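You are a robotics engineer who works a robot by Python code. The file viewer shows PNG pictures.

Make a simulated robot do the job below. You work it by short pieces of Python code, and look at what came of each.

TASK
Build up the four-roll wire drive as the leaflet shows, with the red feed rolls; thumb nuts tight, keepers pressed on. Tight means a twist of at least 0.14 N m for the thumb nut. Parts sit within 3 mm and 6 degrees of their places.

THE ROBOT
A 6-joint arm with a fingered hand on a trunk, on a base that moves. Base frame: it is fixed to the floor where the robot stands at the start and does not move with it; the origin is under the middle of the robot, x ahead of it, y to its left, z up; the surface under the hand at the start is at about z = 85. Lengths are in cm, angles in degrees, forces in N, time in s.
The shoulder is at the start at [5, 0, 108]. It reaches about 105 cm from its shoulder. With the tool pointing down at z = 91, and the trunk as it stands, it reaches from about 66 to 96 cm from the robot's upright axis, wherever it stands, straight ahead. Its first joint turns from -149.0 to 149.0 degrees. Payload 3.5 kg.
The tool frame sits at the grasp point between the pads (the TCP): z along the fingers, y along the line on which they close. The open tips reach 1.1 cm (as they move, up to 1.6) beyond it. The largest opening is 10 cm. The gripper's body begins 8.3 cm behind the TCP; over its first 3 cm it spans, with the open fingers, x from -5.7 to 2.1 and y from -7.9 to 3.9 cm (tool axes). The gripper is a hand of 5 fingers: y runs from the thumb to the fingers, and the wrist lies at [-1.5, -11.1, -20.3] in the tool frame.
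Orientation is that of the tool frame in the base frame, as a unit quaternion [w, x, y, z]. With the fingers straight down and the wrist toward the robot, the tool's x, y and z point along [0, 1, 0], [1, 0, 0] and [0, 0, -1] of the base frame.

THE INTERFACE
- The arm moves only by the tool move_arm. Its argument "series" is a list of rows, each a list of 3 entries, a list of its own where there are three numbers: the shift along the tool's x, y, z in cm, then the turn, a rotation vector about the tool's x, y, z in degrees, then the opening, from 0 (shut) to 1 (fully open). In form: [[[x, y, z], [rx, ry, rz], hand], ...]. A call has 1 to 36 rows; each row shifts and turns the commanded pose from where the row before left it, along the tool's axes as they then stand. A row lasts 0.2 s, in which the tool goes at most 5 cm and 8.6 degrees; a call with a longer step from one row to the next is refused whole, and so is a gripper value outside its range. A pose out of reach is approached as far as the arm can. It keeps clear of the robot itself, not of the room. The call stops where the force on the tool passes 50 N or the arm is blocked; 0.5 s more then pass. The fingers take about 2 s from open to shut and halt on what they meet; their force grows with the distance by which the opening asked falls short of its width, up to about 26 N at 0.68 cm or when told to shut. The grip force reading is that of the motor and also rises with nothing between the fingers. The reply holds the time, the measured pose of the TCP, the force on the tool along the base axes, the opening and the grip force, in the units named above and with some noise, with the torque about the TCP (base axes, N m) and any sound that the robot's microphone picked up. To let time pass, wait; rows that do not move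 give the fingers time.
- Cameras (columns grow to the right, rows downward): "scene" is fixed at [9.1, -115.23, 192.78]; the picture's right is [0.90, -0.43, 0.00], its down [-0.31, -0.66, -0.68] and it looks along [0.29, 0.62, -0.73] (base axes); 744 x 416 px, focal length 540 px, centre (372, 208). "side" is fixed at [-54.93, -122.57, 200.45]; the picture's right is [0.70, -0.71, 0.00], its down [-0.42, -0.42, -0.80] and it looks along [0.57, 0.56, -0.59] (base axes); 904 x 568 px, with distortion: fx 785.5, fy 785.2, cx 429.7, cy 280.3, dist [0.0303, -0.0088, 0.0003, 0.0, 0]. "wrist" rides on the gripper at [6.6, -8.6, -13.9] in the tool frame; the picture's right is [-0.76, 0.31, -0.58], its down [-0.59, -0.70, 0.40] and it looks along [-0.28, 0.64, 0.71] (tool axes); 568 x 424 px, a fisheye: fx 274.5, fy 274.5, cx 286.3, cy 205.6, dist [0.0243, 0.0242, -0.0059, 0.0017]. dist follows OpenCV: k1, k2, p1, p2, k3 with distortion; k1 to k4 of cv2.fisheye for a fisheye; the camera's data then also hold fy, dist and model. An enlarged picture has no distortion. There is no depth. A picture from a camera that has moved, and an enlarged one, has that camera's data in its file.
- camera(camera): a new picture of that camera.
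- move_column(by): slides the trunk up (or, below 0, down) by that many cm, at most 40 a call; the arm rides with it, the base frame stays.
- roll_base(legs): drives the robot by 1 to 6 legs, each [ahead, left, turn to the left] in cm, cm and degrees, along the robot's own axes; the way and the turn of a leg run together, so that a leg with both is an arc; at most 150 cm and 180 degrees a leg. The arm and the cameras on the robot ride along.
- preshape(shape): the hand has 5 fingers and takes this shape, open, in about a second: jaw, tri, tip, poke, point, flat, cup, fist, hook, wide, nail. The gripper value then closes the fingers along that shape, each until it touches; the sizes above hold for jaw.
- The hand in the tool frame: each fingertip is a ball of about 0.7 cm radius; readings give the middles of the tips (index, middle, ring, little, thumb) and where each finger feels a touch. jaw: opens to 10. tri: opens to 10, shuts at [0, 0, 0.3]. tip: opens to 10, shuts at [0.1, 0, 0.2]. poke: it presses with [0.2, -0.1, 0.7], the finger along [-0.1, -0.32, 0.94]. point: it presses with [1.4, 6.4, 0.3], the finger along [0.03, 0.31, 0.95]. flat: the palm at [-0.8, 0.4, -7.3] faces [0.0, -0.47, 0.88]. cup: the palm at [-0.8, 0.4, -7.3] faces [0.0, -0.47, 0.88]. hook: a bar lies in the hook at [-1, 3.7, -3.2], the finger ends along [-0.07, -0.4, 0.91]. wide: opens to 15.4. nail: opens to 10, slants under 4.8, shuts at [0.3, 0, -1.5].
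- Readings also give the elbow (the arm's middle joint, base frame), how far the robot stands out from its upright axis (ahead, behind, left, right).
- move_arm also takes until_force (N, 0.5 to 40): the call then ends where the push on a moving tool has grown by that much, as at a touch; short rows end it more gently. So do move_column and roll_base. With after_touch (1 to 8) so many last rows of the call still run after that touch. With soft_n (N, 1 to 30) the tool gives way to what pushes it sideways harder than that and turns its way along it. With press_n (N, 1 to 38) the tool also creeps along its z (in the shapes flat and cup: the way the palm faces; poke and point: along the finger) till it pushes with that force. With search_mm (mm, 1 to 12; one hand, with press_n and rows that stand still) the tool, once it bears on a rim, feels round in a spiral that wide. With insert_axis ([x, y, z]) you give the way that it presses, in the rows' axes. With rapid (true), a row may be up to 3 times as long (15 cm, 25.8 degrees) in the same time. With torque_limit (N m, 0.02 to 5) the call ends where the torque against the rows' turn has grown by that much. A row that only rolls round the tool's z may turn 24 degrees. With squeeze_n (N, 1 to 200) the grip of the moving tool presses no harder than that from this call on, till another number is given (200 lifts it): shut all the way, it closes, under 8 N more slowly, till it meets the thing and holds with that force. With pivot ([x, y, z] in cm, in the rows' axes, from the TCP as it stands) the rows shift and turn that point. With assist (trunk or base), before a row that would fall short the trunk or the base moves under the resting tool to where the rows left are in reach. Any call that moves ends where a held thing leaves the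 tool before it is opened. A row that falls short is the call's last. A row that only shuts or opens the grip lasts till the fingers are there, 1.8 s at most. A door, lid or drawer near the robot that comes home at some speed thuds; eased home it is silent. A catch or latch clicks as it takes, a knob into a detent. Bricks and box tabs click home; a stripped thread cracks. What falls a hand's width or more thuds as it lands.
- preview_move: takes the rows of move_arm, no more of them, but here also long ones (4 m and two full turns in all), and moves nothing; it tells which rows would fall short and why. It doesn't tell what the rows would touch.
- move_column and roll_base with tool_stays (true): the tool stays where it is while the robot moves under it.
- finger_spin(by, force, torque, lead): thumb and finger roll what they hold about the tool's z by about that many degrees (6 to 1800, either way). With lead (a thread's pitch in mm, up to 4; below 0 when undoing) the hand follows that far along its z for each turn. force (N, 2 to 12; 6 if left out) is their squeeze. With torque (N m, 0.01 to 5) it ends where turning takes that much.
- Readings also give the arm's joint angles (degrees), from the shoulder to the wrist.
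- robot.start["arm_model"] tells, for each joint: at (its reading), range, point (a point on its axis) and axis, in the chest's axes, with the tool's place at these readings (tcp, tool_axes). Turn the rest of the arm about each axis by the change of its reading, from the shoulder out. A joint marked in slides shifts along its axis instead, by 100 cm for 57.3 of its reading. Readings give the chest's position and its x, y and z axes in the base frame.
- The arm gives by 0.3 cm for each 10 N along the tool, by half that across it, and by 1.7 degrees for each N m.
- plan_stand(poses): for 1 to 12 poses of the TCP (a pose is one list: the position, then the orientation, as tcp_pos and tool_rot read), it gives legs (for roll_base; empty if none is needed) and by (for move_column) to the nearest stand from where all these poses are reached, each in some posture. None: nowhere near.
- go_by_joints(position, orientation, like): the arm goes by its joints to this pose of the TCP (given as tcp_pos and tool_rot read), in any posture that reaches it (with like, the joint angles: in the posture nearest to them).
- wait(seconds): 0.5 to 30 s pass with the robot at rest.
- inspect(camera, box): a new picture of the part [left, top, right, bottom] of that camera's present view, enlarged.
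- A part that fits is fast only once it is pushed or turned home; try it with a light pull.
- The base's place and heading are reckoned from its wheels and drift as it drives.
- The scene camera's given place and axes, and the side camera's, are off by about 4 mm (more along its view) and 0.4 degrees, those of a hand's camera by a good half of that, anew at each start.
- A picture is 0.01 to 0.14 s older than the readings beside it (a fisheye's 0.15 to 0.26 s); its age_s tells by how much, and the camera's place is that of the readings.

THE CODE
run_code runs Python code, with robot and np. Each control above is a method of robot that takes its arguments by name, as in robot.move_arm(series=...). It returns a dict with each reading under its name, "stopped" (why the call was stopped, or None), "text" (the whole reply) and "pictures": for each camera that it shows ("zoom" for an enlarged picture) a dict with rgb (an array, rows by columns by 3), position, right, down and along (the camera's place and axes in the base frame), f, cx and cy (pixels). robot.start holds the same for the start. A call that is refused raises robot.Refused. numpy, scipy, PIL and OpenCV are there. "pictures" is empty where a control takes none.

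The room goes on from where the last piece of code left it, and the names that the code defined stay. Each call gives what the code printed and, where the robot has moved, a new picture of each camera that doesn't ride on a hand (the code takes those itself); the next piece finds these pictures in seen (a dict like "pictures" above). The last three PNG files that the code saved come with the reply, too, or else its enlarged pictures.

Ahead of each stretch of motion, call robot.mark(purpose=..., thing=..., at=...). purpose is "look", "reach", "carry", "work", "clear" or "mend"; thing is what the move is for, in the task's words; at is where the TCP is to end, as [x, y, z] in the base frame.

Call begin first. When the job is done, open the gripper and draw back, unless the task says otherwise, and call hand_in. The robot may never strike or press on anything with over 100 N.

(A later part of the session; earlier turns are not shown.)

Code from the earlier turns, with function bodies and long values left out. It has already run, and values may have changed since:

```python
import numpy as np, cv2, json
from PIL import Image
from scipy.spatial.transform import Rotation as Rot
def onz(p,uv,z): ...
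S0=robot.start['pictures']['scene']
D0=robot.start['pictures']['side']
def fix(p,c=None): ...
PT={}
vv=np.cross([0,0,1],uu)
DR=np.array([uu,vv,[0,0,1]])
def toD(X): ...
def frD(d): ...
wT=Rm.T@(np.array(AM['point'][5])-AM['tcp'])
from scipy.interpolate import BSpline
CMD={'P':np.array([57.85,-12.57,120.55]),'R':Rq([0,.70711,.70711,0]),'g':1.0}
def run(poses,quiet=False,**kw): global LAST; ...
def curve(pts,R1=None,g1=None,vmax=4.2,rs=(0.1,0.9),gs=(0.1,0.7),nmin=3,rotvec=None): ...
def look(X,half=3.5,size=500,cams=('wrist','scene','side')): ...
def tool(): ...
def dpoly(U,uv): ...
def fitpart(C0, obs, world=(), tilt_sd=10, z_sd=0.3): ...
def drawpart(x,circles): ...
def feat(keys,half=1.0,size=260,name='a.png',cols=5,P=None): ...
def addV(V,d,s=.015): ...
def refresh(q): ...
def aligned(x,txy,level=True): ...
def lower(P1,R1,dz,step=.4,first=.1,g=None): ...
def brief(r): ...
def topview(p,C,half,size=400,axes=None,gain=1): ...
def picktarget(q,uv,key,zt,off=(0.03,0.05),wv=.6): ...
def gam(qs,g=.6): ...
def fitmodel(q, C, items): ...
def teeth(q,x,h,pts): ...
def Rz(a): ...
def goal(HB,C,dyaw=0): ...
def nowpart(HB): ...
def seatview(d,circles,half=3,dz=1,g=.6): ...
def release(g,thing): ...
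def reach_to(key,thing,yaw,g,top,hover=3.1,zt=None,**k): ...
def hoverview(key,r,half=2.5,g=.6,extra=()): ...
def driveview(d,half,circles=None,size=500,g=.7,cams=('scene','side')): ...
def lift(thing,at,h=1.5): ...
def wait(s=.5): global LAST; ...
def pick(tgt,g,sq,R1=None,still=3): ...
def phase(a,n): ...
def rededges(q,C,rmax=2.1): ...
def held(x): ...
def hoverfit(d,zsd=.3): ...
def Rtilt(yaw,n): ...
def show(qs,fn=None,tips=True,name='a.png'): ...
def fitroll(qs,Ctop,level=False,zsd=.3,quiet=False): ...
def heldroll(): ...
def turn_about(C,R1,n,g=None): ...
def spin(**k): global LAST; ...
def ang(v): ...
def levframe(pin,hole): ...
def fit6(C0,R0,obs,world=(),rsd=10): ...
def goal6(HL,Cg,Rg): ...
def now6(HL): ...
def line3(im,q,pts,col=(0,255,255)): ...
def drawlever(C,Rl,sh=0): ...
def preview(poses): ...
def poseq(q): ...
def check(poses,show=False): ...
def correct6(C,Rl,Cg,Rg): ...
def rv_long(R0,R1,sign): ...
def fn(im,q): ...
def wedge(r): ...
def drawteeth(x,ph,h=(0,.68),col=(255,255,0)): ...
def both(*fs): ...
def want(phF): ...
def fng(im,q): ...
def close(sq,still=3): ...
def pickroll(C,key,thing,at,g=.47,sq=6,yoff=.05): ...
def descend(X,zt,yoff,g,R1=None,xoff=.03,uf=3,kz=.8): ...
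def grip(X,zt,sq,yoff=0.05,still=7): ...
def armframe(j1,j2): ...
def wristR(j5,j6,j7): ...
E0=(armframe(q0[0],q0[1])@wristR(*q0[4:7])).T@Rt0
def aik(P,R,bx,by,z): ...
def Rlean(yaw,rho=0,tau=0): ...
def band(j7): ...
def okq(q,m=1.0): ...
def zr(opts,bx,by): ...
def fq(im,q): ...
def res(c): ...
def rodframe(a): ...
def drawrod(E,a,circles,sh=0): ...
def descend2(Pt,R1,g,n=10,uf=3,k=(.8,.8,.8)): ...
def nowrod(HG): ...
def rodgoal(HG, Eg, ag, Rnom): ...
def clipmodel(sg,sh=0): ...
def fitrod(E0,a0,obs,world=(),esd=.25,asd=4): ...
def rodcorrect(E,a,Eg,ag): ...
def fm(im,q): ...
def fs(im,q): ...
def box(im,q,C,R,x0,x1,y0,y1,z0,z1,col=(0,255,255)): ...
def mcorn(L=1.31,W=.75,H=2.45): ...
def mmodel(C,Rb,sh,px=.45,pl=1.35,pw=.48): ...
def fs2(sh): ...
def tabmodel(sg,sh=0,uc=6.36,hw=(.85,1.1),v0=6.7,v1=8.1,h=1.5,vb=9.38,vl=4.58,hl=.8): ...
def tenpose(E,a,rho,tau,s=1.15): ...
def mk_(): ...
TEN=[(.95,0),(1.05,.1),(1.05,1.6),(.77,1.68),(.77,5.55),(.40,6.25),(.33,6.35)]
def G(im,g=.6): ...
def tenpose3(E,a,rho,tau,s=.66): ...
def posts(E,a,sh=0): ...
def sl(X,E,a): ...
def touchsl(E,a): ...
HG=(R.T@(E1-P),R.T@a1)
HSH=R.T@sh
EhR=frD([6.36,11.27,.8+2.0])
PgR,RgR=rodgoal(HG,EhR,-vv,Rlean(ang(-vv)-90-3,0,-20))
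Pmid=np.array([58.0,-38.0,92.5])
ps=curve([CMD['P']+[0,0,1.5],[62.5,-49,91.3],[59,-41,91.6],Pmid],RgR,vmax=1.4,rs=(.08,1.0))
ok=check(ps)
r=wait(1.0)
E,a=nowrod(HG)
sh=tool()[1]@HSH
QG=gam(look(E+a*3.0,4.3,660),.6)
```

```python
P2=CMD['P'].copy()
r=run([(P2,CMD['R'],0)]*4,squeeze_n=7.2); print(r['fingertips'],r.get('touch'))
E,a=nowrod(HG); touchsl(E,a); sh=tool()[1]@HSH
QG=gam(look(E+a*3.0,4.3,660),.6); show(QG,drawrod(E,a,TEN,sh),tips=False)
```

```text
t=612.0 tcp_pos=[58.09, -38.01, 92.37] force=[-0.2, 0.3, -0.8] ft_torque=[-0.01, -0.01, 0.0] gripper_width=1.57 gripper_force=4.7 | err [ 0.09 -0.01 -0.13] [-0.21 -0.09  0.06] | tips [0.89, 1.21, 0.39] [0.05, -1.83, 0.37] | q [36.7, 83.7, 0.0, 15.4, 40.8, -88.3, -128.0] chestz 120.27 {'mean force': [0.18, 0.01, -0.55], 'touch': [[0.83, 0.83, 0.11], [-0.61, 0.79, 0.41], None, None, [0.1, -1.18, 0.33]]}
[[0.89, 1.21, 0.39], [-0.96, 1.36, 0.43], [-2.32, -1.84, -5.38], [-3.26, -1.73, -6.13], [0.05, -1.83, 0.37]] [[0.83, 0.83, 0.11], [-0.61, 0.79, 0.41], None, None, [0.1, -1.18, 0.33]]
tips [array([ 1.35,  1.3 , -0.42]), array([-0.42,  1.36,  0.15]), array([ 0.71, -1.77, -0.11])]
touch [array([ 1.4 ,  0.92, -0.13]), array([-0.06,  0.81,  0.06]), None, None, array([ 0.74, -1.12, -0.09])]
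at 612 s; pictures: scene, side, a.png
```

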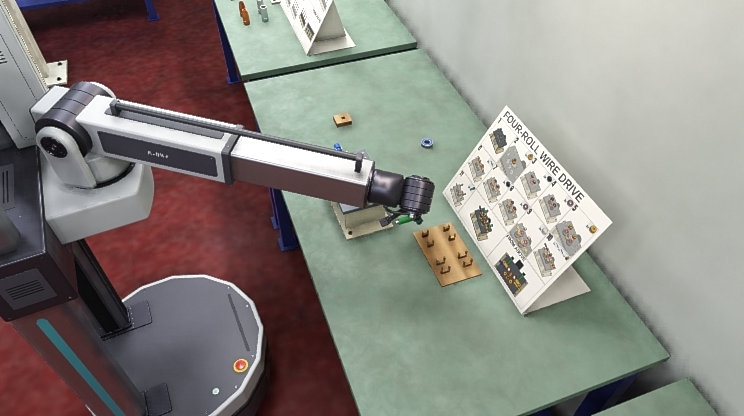

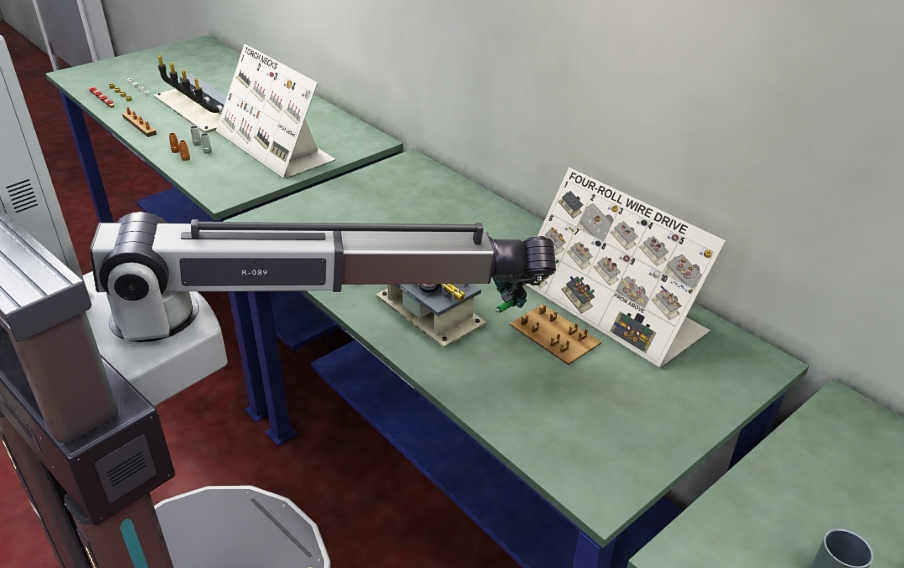

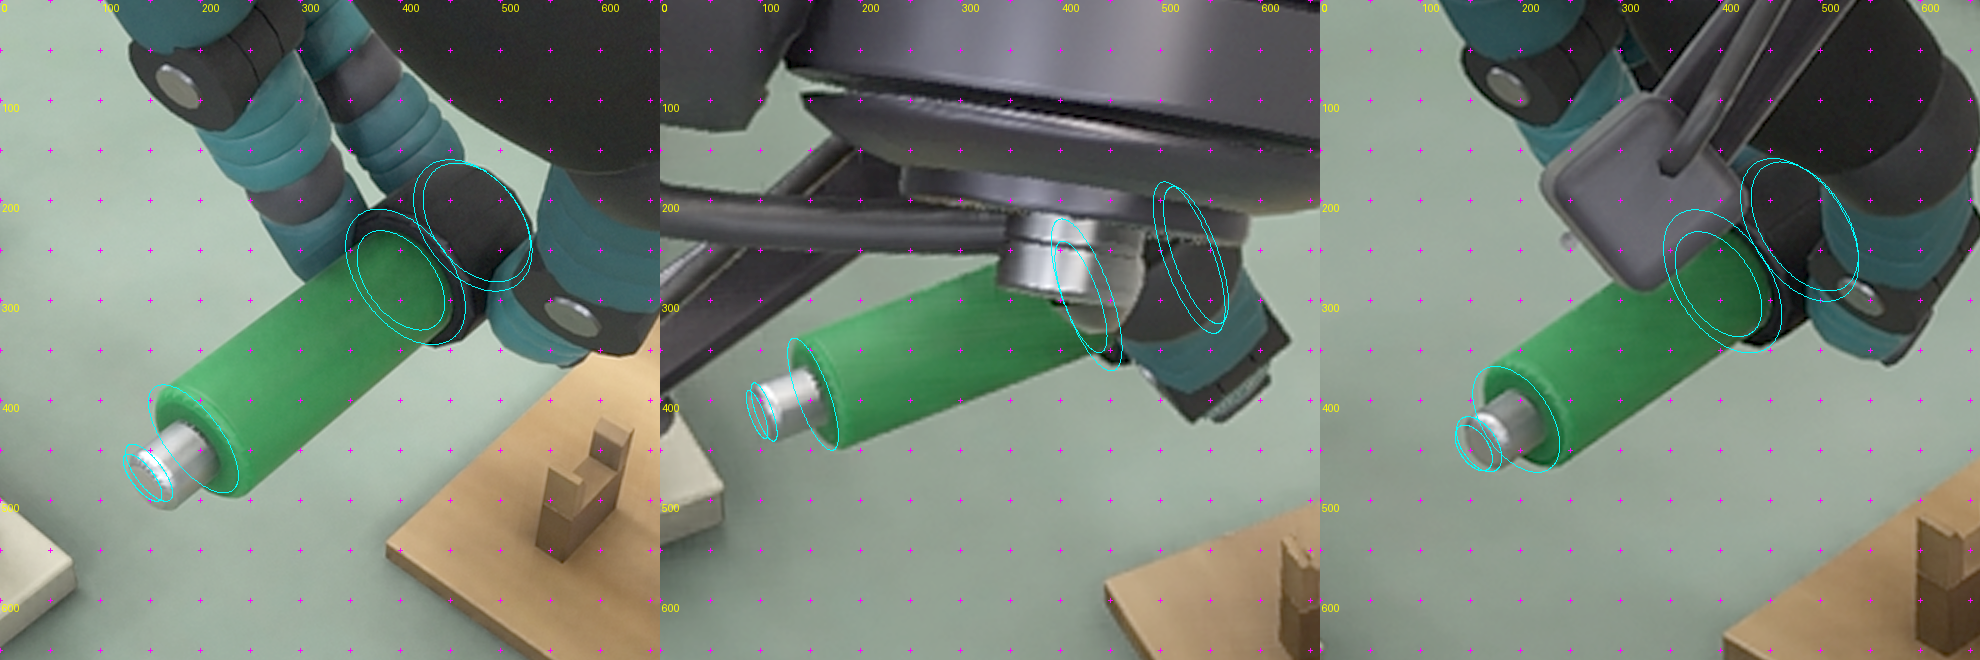

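```python
obs=[(QG[0],0,6.35,[(152,484)]),(QG[1],0,6.35,[(101,414)]),(QG[2],0,6.35,[(168,446)]),
     (QG[0],.77,1.68,[(375,233),(400,232),(428,258),(446,292),(446,320)]),(QG[0],.77,5.55,[(159,397),(178,385),(238,496)]),
     (QG[1],.77,5.55,[(147,332),(182,448)]),(QG[2],.77,5.55,[(195,358),(240,465)]),(QG[1],1.05,1.6,[(460,364)]),(QG[2],1.05,1.6,[(440,344)]),(QG[0],1.05,.1,[(460,160),(495,170),(520,197)])]
E1,a1,sh=fitrod(E,a,obs,esd=.12); print(ang(a1),np.degrees(np.arcsin(a1[2])))
P,R=tool(); HG=(R.T@(E1-P),R.T@a1); print(HG); HSH=R.T@sh
ag=-vv+np.array([0,0,-.01]); ag/=np.linalg.norm(ag)
EhR=frD([6.36,11.27,.8+1.85])
PgR,RgR=rodgoal(HG,EhR,ag,R); print(PgR,np.degrees(Rot.from_matrix(RgR@R.T).as_rotvec()))
ps=curve([[57.7,-37,96.5],[56.8,-32.5,98.0],PgR+[0,0,1.3],PgR],RgR,vmax=1.6); print(len(ps))
for p,R_,g in ps: q=aik(p,R_,-12.96,-3.64,120.3); print(p.round(1), toD(p+R_@(HG[0]+HG[1]*6.35)).round(1), toD(p+R_@HG[0]).round(1),okq(q))
ok=check(ps+[(PgR-[0,0,2],RgR,0)]); print(ok)
show(QG,drawrod(E1,a1,TEN,sh),tips=False)
```

```text
end [16.55 14.48 -1.73] axis [ 0.03 -1.    0.01] wshift [0.05 0.09 0.06] sd [0.06 0.06 0.06 0.56 0.68] rms 1.27
176.28775090128516 0.4485122973610384
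(array([-0.64, -0.06,  0.32]), array([ 0.94, -0.08, -0.34]))
[ 55.93 -27.59  96.65] [-0.08 -1.02 -1.64]
12
[ 58.  -37.9  92.7] [16.6  7.9 -1.2] [16.5 14.3 -1.3] True
[ 57.9 -37.7  93.5] [16.4  7.9 -0.5] [16.2 14.2 -0.5] True
[ 57.8 -37.2  94.6] [15.9  7.7  0.7] [15.7 14.   0.6] True
[ 57.6 -36.3  95.9] [15.   7.4  1.9] [14.9 13.7  1.9] True
[ 57.3 -35.2  96.8] [13.9  7.   2.8] [13.7 13.4  2.8] True
[ 57.1 -33.8  97.3] [12.5  6.6  3.3] [12.4 13.   3.3] True
[ 56.8 -32.3  97.6] [11.   6.2  3.6] [11.  12.6  3.6] True
[ 56.5 -30.8  97.8] [9.5 5.8 3.8] [ 9.5 12.2  3.8] True
[ 56.2 -29.3  97.8] [8.1 5.4 3.7] [ 8.  11.7  3.8] True
[ 56.  -28.1  97.5] [6.9 5.1 3.4] [ 6.9 11.4  3.5] True
[ 55.9 -27.6  96.9] [6.4 4.9 2.8] [ 6.4 11.3  2.9] True
[ 55.9 -27.6  96.6] [6.4 4.9 2.6] [ 6.4 11.3  2.7] True
True
at 612 s; pictures: scene, side, a.png
```

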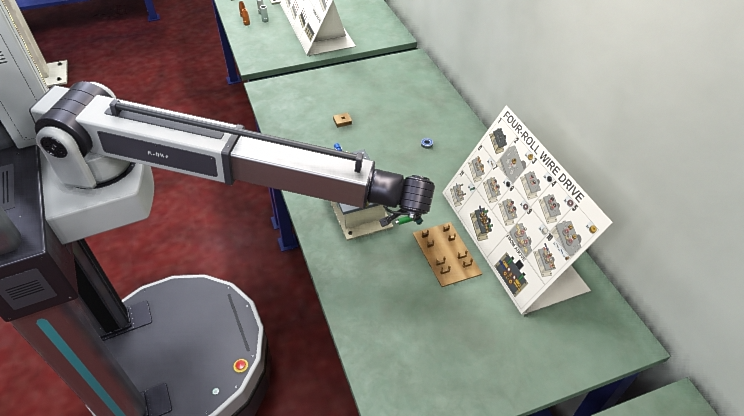

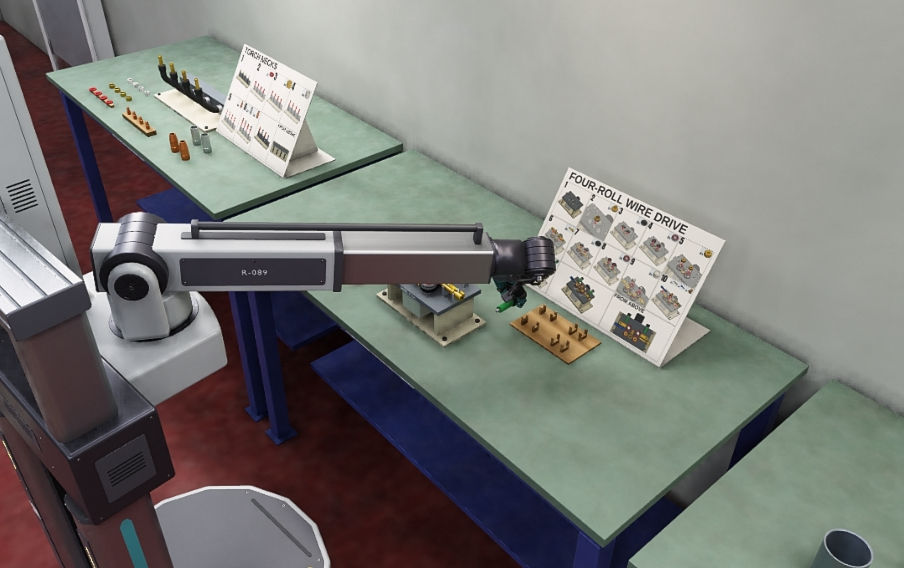

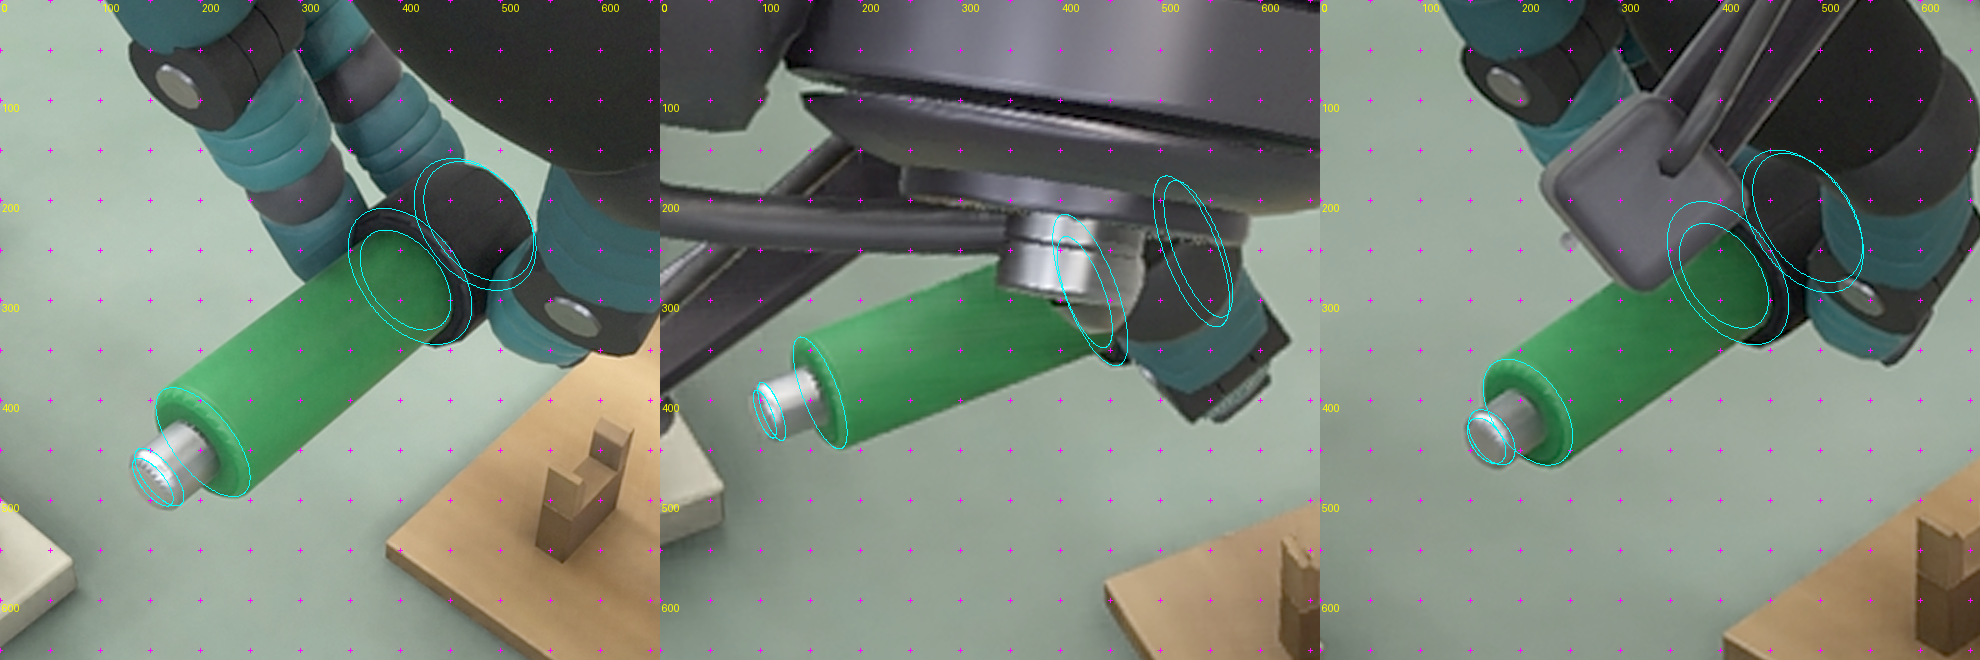

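```python
r=run(ps); print(r['fingertips'],r.get('touch'))
E,a=nowrod(HG); touchsl(E,a); sh=tool()[1]@HSH; print(toD(E),DR@a)
def tabs(sg,sh=0): return tabmodel(sg,sh,hw=(.83,1.1),vb=9.34,vl=4.7)
QG=gam(look(frD([6.36,7.8,1.8]),4.3,660),.6); show(QG,both(drawrod(E,a,TEN,sh),tabs(1,sh)),tips=False)
```

```text
t=614.9 tcp_pos=[56.07, -27.78, 96.59] force=[0.3, -0.4, -0.4] ft_torque=[0.01, -0.01, 0.03] gripper_width=1.57 gripper_force=5.6 | err [ 0.14 -0.19 -0.06] [-0.11  0.14  0.02] | tips [0.89, 1.21, 0.39] [0.05, -1.83, 0.37] | q [30.7, 86.4, 0.0, 10.5, 41.4, -84.8, -121.0] chestz 120.27 {'touch': [[0.8, 0.91, 0.11], [-0.62, 0.81, 0.4], None, None, [0.05, -1.16, 0.28]]}
[[0.89, 1.21, 0.39], [-0.96, 1.36, 0.43], [-2.32, -1.84, -5.38], [-3.26, -1.73, -6.13], [0.05, -1.83, 0.37]] [[0.8, 0.91, 0.11], [-0.62, 0.81, 0.4], None, None, [0.05, -1.16, 0.28]]
tips [array([ 1.31,  1.38, -0.59]), array([-0.45,  1.39, -0.  ]), array([ 0.77, -1.71, -0.28])]
touch [array([ 1.35,  1.08, -0.3 ]), array([-0.08,  0.87, -0.09]), None, None, array([ 0.75, -1.04, -0.19])]
[ 6.47 11.37  2.59] [ 0.   -1.   -0.01]
at 615 s; pictures: scene, side, a.png
```

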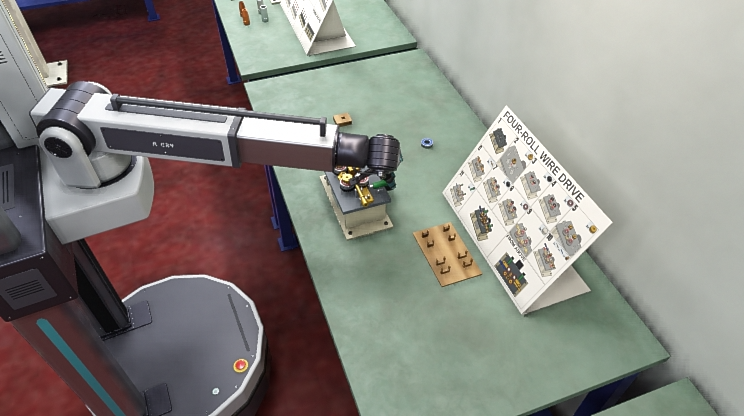

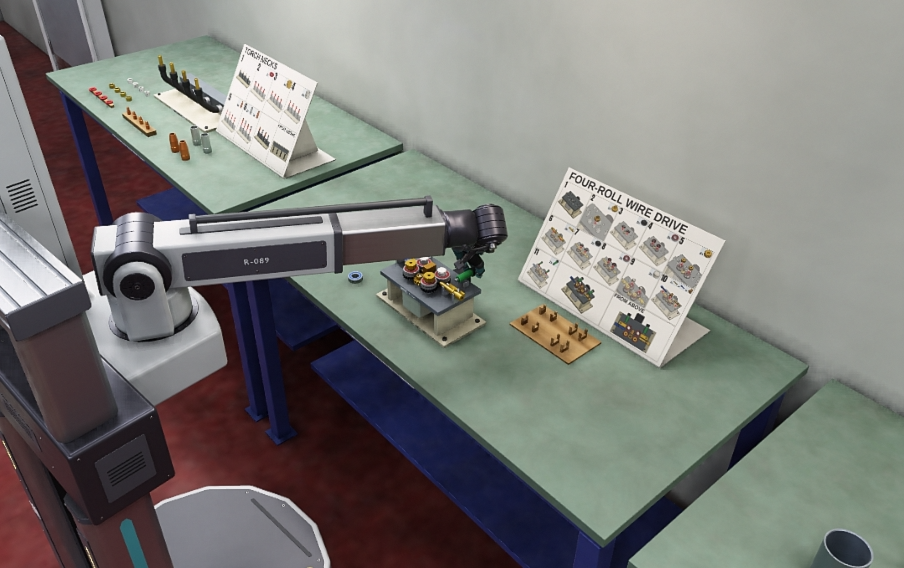

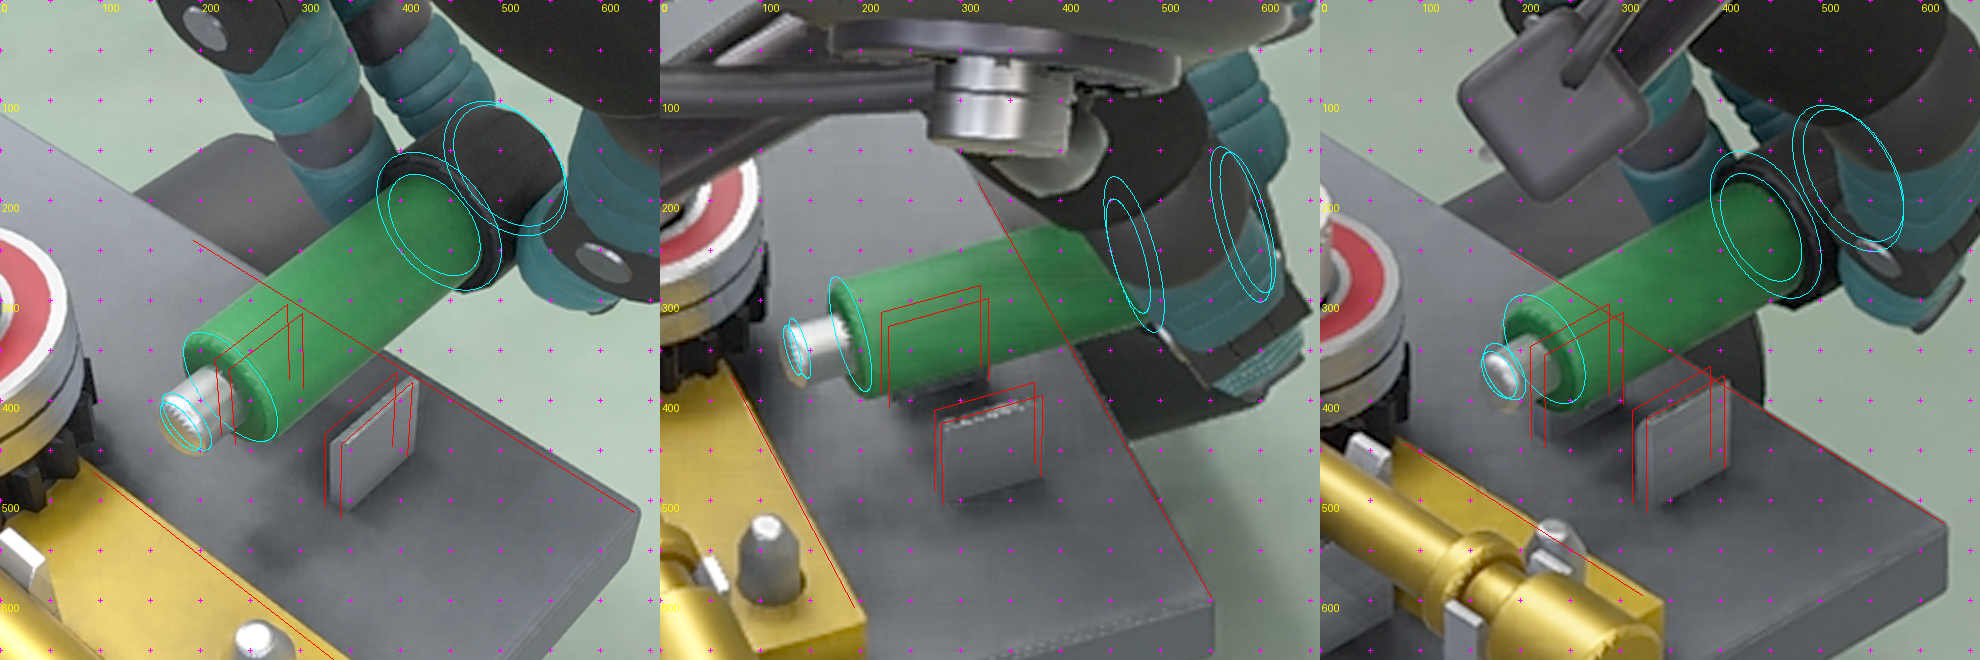

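```python
obs=[(QG[0],0,6.35,[(181,427)]),(QG[1],0,6.35,[(135,357)]),(QG[2],0,6.35,[(182,383)]),
     (QG[0],.77,1.68,[(405,177),(440,178),(470,212),(482,255)]),(QG[0],.77,5.55,[(186,345),(205,331),(265,441)]),
     (QG[1],.77,5.55,[(179,281),(212,398)]),(QG[2],.77,5.55,[(186,320),(212,304),(250,411)]),(QG[2],.77,1.68,[(418,186),(450,183),(480,215),(490,255)]),(QG[0],1.05,.1,[(490,101),(525,112),(550,138)])]
wd=[(QG[0],PT['pivR'],(258,636)),(QG[0],frD([7.46,6.7,1.5]),(345,441)),(QG[0],frD([7.46,8.1,1.5]),(418,378)),(QG[0],PT['pBR'],(641,511))]
E1,a1,sh1=fitrod(E,a,obs,wd,esd=.12); print(ang(a1),np.degrees(np.arcsin(a1[2])))
print('nose',toD(E1+a1*6.35),'at tabs',toD(E1+a1*3.9),'knob front',toD(E1+a1*1.68))
for q,uv in ((QG[0],(130,494)),(QG[0],(350,655)),(QG[1],(72,365)),(QG[1],(205,608)),(QG[2],(85,440)),(QG[2],(343,601))):
    X=onz(q,uv,93.92+.8-(sh1[2] if q is QG[0] else 0))+(sh1 if q is QG[0] else 0); print(toD(X))
show(QG,both(drawrod(E1,a1,TEN,sh1),tabs(1,sh1)),tips=False)
```

```text
end [ 6.51 11.45  2.52] axis [-0.02 -1.   -0.03] wshift [ 0.03  0.09 -0.01] sd [0.04 0.04 0.05 0.59 0.6 ] rms 1.17
173.49813812016188 -1.8144397295563734
nose [6.38 5.1  2.32] at tabs [6.43 7.55 2.39] knob front [6.48 9.77 2.46]
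[5.66 4.73 0.8 ]
[9.21 4.82 0.8 ]
[4.79 4.78 0.8 ]
[9.56 4.83 0.8 ]
[4.94 4.75 0.8 ]
[9.77 4.82 0.8 ]
at 615 s; pictures: a.png
```

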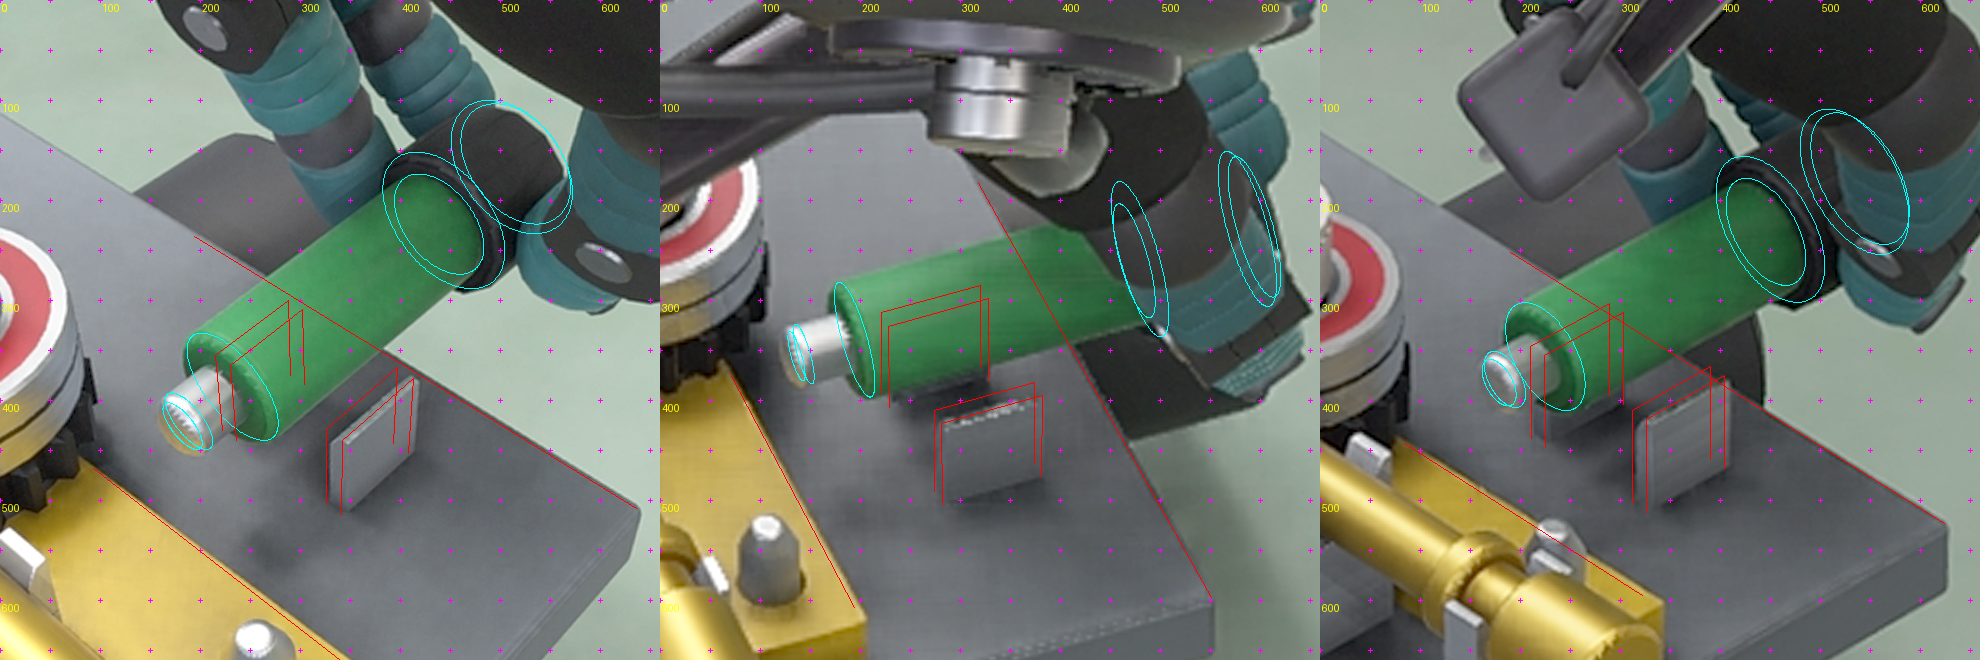

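```python
P,R=tool(); HG=(R.T@(E1-P),R.T@a1)
ag=-vv+np.array([0,0,-.018]); ag/=np.linalg.norm(ag)
P1,R1=rodcorrect(E1,a1,frD([6.38,11.26,2.47]),ag); print(P1-CMD['P'],np.degrees(Rot.from_matrix(R1@CMD['R'].T).as_rotvec()))
r=run(lower(P1,R1,1.66,step=.3),until_force=2.5); print(r['fingertips'],r.get('touch'))
E,a=nowrod(HG); print(toD(E),DR@a); touchsl(E,a)
ETR=frD([6.37,11.2,.78])
QG=gam(look(frD([6.36,7.8,.9]),4.3,660),.6); show(QG,both(drawrod(ETR,-vv,TEN,sh1),tabs(1,sh1)),tips=False)
```

```text
[-0.18  0.13 -0.04] [0.05 0.78 1.14]
t=617.2 tcp_pos=[55.9, -27.51, 95.03] force=[-0.1, 0.8, 0.2] ft_torque=[0.01, 0.0, -0.02] gripper_width=1.54 gripper_force=6.1 | err [ 0.15 -0.05  0.08] [-0.21  0.2   0.14] | tips [0.91, 1.25, 0.26] [0.05, -1.83, 0.37] | q [30.6, 85.2, 0.0, 10.7, 40.9, -85.1, -122.2] chestz 120.33 {'stopped': "stopped in row 8: the force on the tool changed by as much as was asked; the commanded pose now lies on the row's line, as far along as the tool got", 'touch': [[0.92, 0.82, 0.19], [-0.51, 0.89, 0.34], None, None, [0.08, -1.3, 0.33]]}
[[0.91, 1.25, 0.26], [-0.91, 1.31, 0.42], [-2.29, -1.85, -5.45], [-3.17, -1.61, -6.18], [0.05, -1.83, 0.37]] [[0.92, 0.82, 0.19], [-0.51, 0.89, 0.34], None, None, [0.08, -1.3, 0.33]]
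[ 6.29 11.28  0.95] [ 0.   -1.   -0.02]
tips [array([ 1.49,  1.43, -0.37]), array([-0.29,  1.39,  0.05]), array([ 0.82, -1.69, -0.18])]
touch [array([ 1.55,  1.  , -0.31]), array([0.14, 1.  , 0.01]), None, None, array([ 0.83, -1.16, -0.15])]
at 617 s; pictures: scene, side, a.png
```

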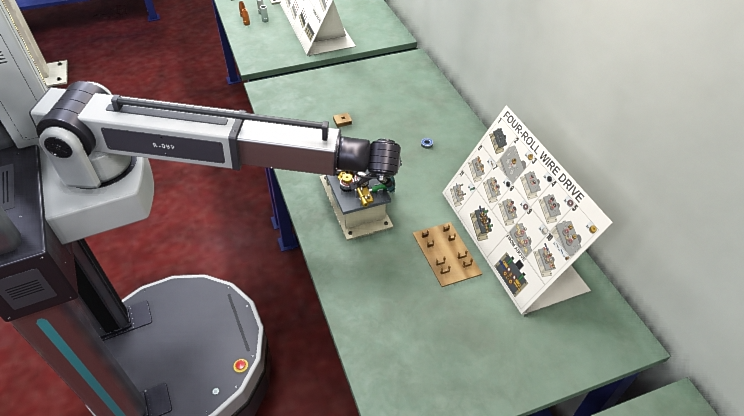

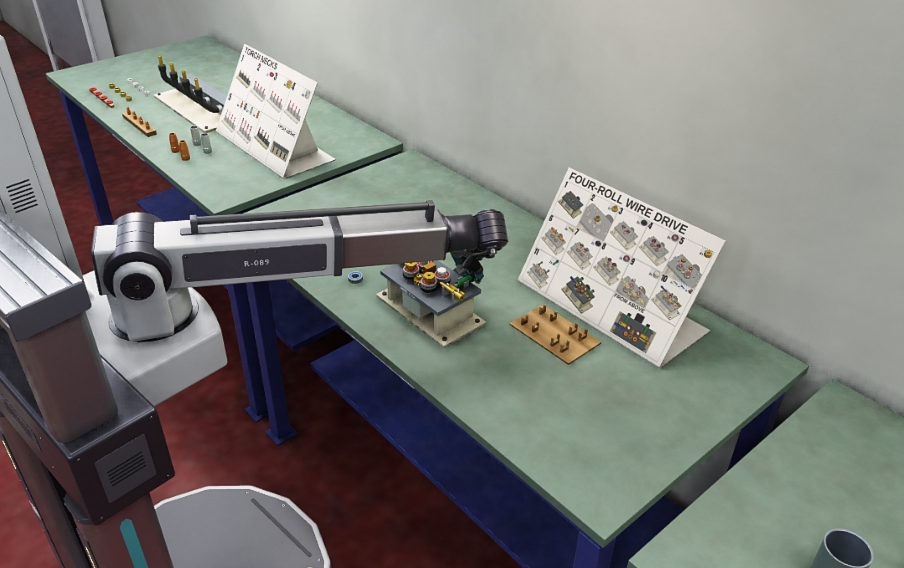

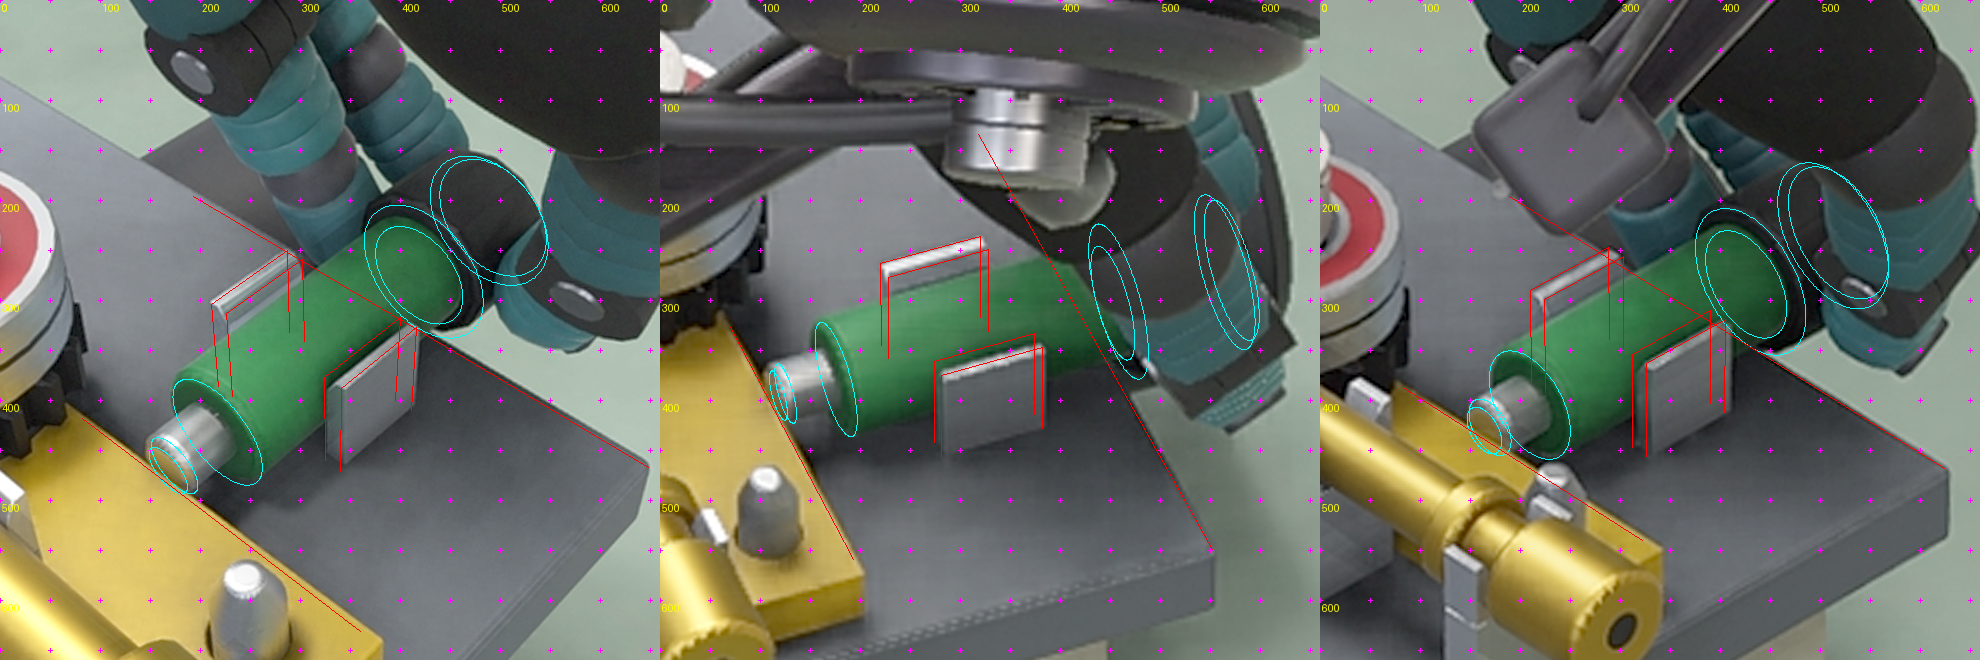

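```python
r=release(.34,'tension unit'); print(r['fingertips'],r.get('touch'))
P=CMD['P'].copy(); R=CMD['R']
robot.mark(purpose='clear',thing='tension unit',at=[float(v) for v in (P+[0,0,6]).round(1)])
r=run([(P+[0,0,z],R,.34) for z in (.3,1.1,2.4,3.9,5.1,5.8,6)])
QG=gam(look(frD([6.36,7.8,.9]),4.3,660),.6); show(QG,both(drawrod(ETR,-vv,TEN,sh1),tabs(1,sh1)),tips=False)
print(E0,wT)
```

```text
t=618.9 tcp_pos=[55.9, -27.51, 95.01] force=[0.7, 0.6, -0.3] ft_torque=[0.03, 0.01, -0.05] gripper_width=3.44 gripper_force=0.0 | err [ 0.    0.   -0.02] [-0.21  0.2   0.14] | tips [0.9, 2.52, 0.35] [0.03, -2.53, 0.29] | q [30.6, 85.2, 0.0, 10.7, 40.9, -85.1, -122.2] chestz 120.34 {'mean force': [0.3, -0.21, 0.7], 'touch': [[1.56, 2.46, 0.59], None, None, None, None]}
[[0.9, 2.52, 0.35], [-0.69, 2.34, 0.38], [-2.31, -1.8, -4.3], [-3.2, -1.61, -5.12], [0.03, -2.53, 0.29]] [[1.56, 2.46, 0.59], None, None, None, None]
t=620.7 tcp_pos=[55.69, -27.5, 101.16] force=[-0.5, -0.5, 0.9] ft_torque=[-0.03, -0.02, 0.01] gripper_width=3.32 gripper_force=0.1 | err [-0.21  0.01  0.13] [-0.17  0.19 -0.09] | tips [0.82, 2.39, 0.36] [0.03, -2.53, 0.29] | q [30.6, 90.4, 0.0, 10.5, 40.7, -88.9, -118.8] chestz 120.33 {}
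[[-0.   0.6  0.8]
 [ 1.  -0.   0. ]
 [ 0.   0.8 -0.6]] [ -1.5  -11.12 -20.29]
at 621 s; pictures: scene, side, a.png
```

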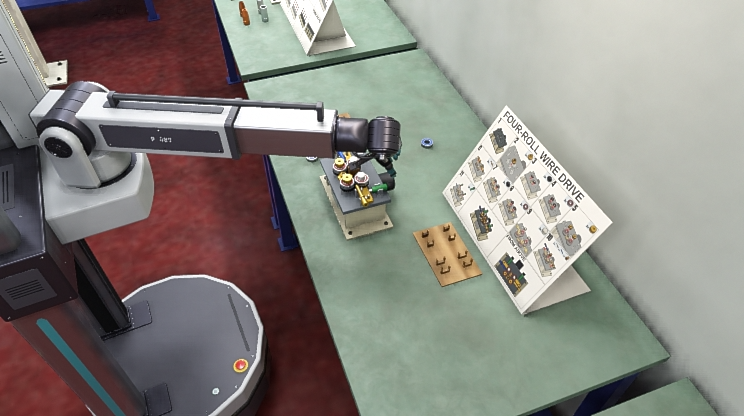

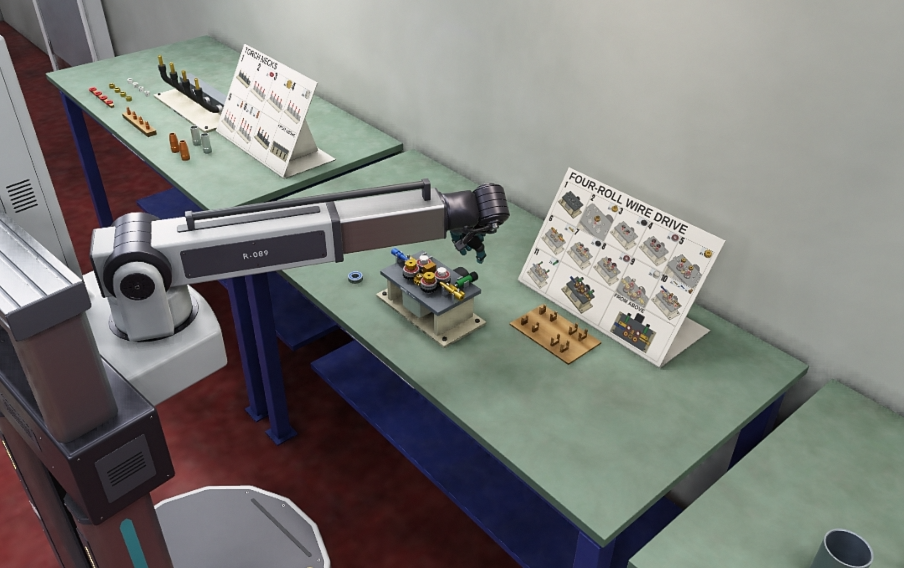

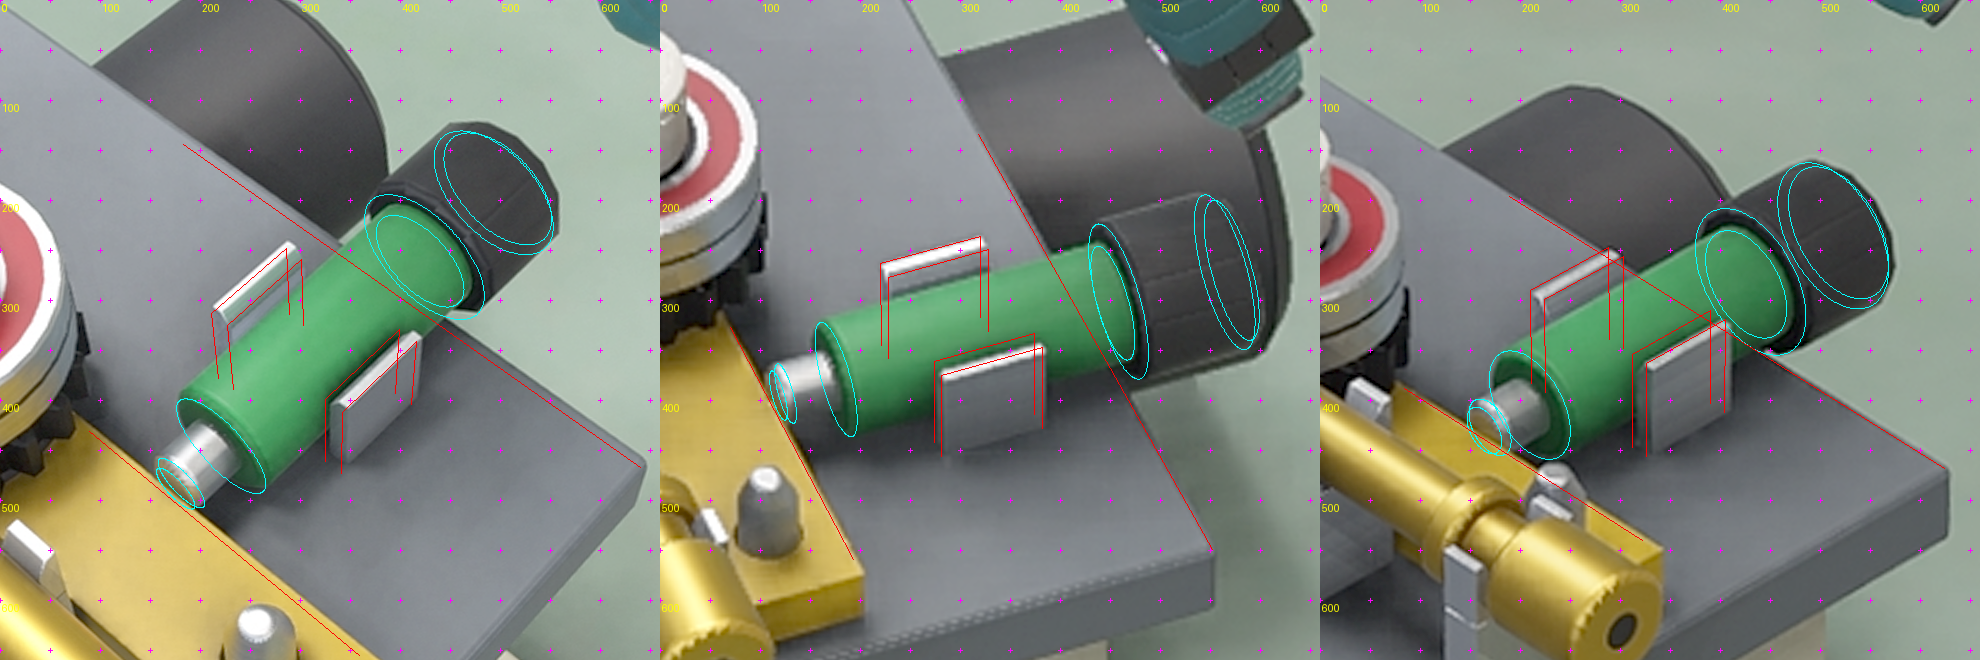

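```python
def afk(q,bx,by,z,hd=0):
    j1,j2,d,j5,j6,j7=q; A=Rz(hd)@armframe(j1,j2); M=Rot.from_euler('XYX',[j5,-j6,j7],degrees=True).as_matrix()
    R=A@M@E0; W=np.array([bx,by,z])+Rz(hd)@[5.05,0,0]+A[:,0]*d
    return W-R@wT,R
B=(-12.96,-3.64,120.3)
q0=aik(CMD['P'],CMD['R'],*B); print(q0,afk(q0,*B)[0],CMD['P'])
cam_p=np.array([6.6,-8.6,-13.9]); cam_a=np.array([-.28,.64,.71]); cam_r=np.array([-.76,.31,-.58]); cam_d=np.array([-.59,-.70,.40])
for q in ([72,90,58,0,-100,0],[72,90,58,0,-100,-20],[72,90,58,15,-100,-20],[72,90,58,-15,-100,0],[72,90,58,-15,-100,20],[72,90,58,15,-100,180-20]):
    P,R=afk(q,*B); print(q,P.round(1),'cam',(P+R@cam_p).round(1),'along',(R@cam_a).round(2),'right',(R@cam_r).round(2),'down',(R@cam_d).round(2))
# bench geometry from the scene camera
for uv in ((244,82),(360,415),(421,49),(669,357)): print(onz(fix(S0),uv,84.98))
for uv in ((605,545),(809,368),(311,363)): print(onz(fix(D0),uv,84.98))
print('legs',onz(fix(D0),(281,440),0),onz(fix(D0),(255,416),0),onz(fix(S0),(287,247),0))
```

```text
[  30.9    90.33   66.2    41.06  -89.03 -119.09] [ 55.9  -27.51 101.03] [ 55.9  -27.51 101.03]
[72, 90, 58, 0, -100, 0] [  9.2 -51.4  98.3] cam [ 16.8 -53.5 114.1] along [-0.29 -0.01 -0.95] right [-0.53 -0.84  0.17] down [-0.8   0.55  0.24]
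[72, 90, 58, 0, -100, -20] [  7.9 -51.5  98.4] cam [ 14.9 -51.3 114.6] along [-0.22 -0.08 -0.97] right [-0.22 -0.97  0.13] down [-0.95  0.24  0.2 ]
[72, 90, 58, 15, -100, -20] [ 13.3 -49.8  99.2] cam [ 16.1 -51.  116.6] along [ 0.02  0.   -1.  ] right [-0.24 -0.98 -0.01] down [-0.97  0.24 -0.02]
[72, 90, 58, -15, -100, 0] [  3.7 -53.2  98.7] cam [ 15.  -54.1 112.2] along [-0.52 -0.08 -0.85] right [-0.46 -0.82  0.36] down [-0.72  0.58  0.38]
[72, 90, 58, -15, -100, 20] [  4.9 -53.6  98.3] cam [ 15.9 -56.8 111.7] along [-0.55  0.01 -0.83] right [-0.68 -0.58  0.45] down [-0.48  0.81  0.33]
[72, 90, 58, 15, -100, 160] [ 15.4 -56.7  97.8] cam [  6.4 -63.4 111.4] along [ 0.33  0.46 -0.82] right [0.13 0.84 0.53] down [ 0.93 -0.29  0.22]
[37.49 48.7  84.98]
[ 25.59 -75.25  84.98]
[104.05  41.55  84.98]
[ 91.87 -92.44  84.98]
[ 23.94 -86.79  84.98]
[ 91.58 -92.72  84.98]
[ 17.67 -15.14  84.98]
legs [39.94 40.9   0.  ] [40.33 56.35  0.  ] [40.67 41.23  0.  ]
at 621 s; pictures: none, as the robot has not moved
```

```python
def jpath(qs,B,g=None,hd=0,vmax=4.4,amax=8.0):
    qs=np.array(qs,float); n=len(qs); k=min(3,n-1); t=np.r_[np.zeros(k),np.linspace(0,1,n-k+1),np.ones(k)]; S=BSpline(t,qs,k)
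    xs=np.linspace(0,1,300); F=[afk(S(x),*B,hd) for x in xs]
    ds=[max(np.linalg.norm(F[i+1][0]-F[i][0])/vmax,np.degrees(Rot.from_matrix(F[i+1][1]@F[i][1].T).magnitude())/amax) for i in range(len(F)-1)]
    s=np.r_[0,np.cumsum(ds)]; a_=.2; N=int(np.ceil(s[-1]/(1-a_)))
    x=np.arange(1,N+1)/N; v=1/(1-a_); e=np.where(x<a_,v*x*x/(2*a_),np.where(x>1-a_,1-v*(1-x)**2/(2*a_),v*(x-a_/2)))
    g=CMD['g'] if g is None else g
    return [(*afk(S(np.interp(ee*s[-1],s,xs)),*B,hd),CMD['g']+(g-CMD['g'])*min(1,xx*1.5)) for ee,xx in zip(e,x)]
q1=[80,90,72,15,-100,-20]
ps=jpath([q0,[42,90,67,33,-74,-100],[60,89,69,22,-72,-50],[72,89.5,71,17,-85,-25],q1],B); print(len(ps))
for p,R_,g in ps: q=aik(p,R_,*B); print(p.round(1),q.round(0),okq(q))
ok=check(ps); print(ok)
if ok:
    robot.mark(purpose='look',thing='fallen tension unit on the floor',at=[float(v) for v in ps[-1][0].round(1)])
    r=run(ps)
    W=robot.camera(camera='wrist')['pictures']['wrist']; Image.fromarray(G(W['rgb'],.6)).resize((1420,1060),Image.LANCZOS).save('a.png')
```

```text
24
[ 55.9 -27.9 101. ] [  31.   90.   66.   41.  -89. -119.] True
[ 55.7 -29.1 100.8] [  32.   90.   66.   40.  -88. -117.] True
[ 55.5 -31.1 100.6] [  33.   90.   66.   39.  -86. -115.] True
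[ 54.9 -33.9 100.4] [  35.   90.   67.   38.  -84. -112.] True
[ 53.9 -37.3 100. ] [  37.   90.   67.   37.  -82. -107.] True
[ 52.6 -40.8  99.7] [  40.   90.   67.   35.  -80. -102.] True
[ 51.  -44.1  99.4] [ 42.  90.  67.  33. -78. -97.] True
[ 49.3 -47.2  99.1] [ 45.  90.  67.  32. -76. -91.] True
[ 47.3 -50.   98.8] [ 47.  90.  68.  30. -75. -86.] True
[ 45.2 -52.6  98.6] [ 49.  90.  68.  29. -75. -80.] True
[ 42.9 -55.   98.3] [ 52.  90.  68.  27. -75. -74.] True
[ 40.5 -57.1  98.1] [ 54.  89.  68.  26. -75. -68.] True
[ 38.1 -59.   97.9] [ 56.  89.  69.  25. -75. -62.] True
[ 35.5 -60.7  97.7] [ 59.  89.  69.  23. -76. -56.] True
[ 32.8 -62.3  97.5] [ 61.  89.  69.  22. -77. -50.] True
[ 30.  -63.7  97.5] [ 63.  89.  70.  21. -78. -44.] True
[ 26.9 -65.   97.4] [ 66.  89.  70.  20. -80. -39.] True
[ 23.6 -65.9  97.5] [ 69.  89.  70.  19. -83. -33.] True
[ 20.  -66.5  97.7] [ 72.  90.  71.  18. -86. -29.] True
[ 16.2 -66.7  98. ] [ 75.  90.  71.  17. -91. -25.] True
[ 13.1 -66.6  98.4] [ 77.  90.  72.  16. -95. -22.] True
[ 10.9 -66.3  98.8] [ 79.  90.  72.  15. -98. -21.] True
[  9.6 -66.1  99.1] [ 80.  90.  72.  15. -99. -20.] True
[  9.1 -66.1  99.2] [  80.   90.   72.   15. -100.  -20.] True
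True
t=626.5 tcp_pos=[9.03, -66.1, 99.31] force=[0.6, 0.6, -0.7] ft_torque=[0.0, 0.0, 0.04] gripper_width=3.32 gripper_force=0.0 | err [-0.09 -0.05  0.11] [-0.32 -0.24 -0.17] | tips [0.82, 2.39, 0.36] [0.03, -2.53, 0.29] | q [79.6, 90.1, 0.0, 13.6, 15.0, -99.7, -19.6] chestz 120.29 {}
at 627 s; pictures: scene, side, a.png
```

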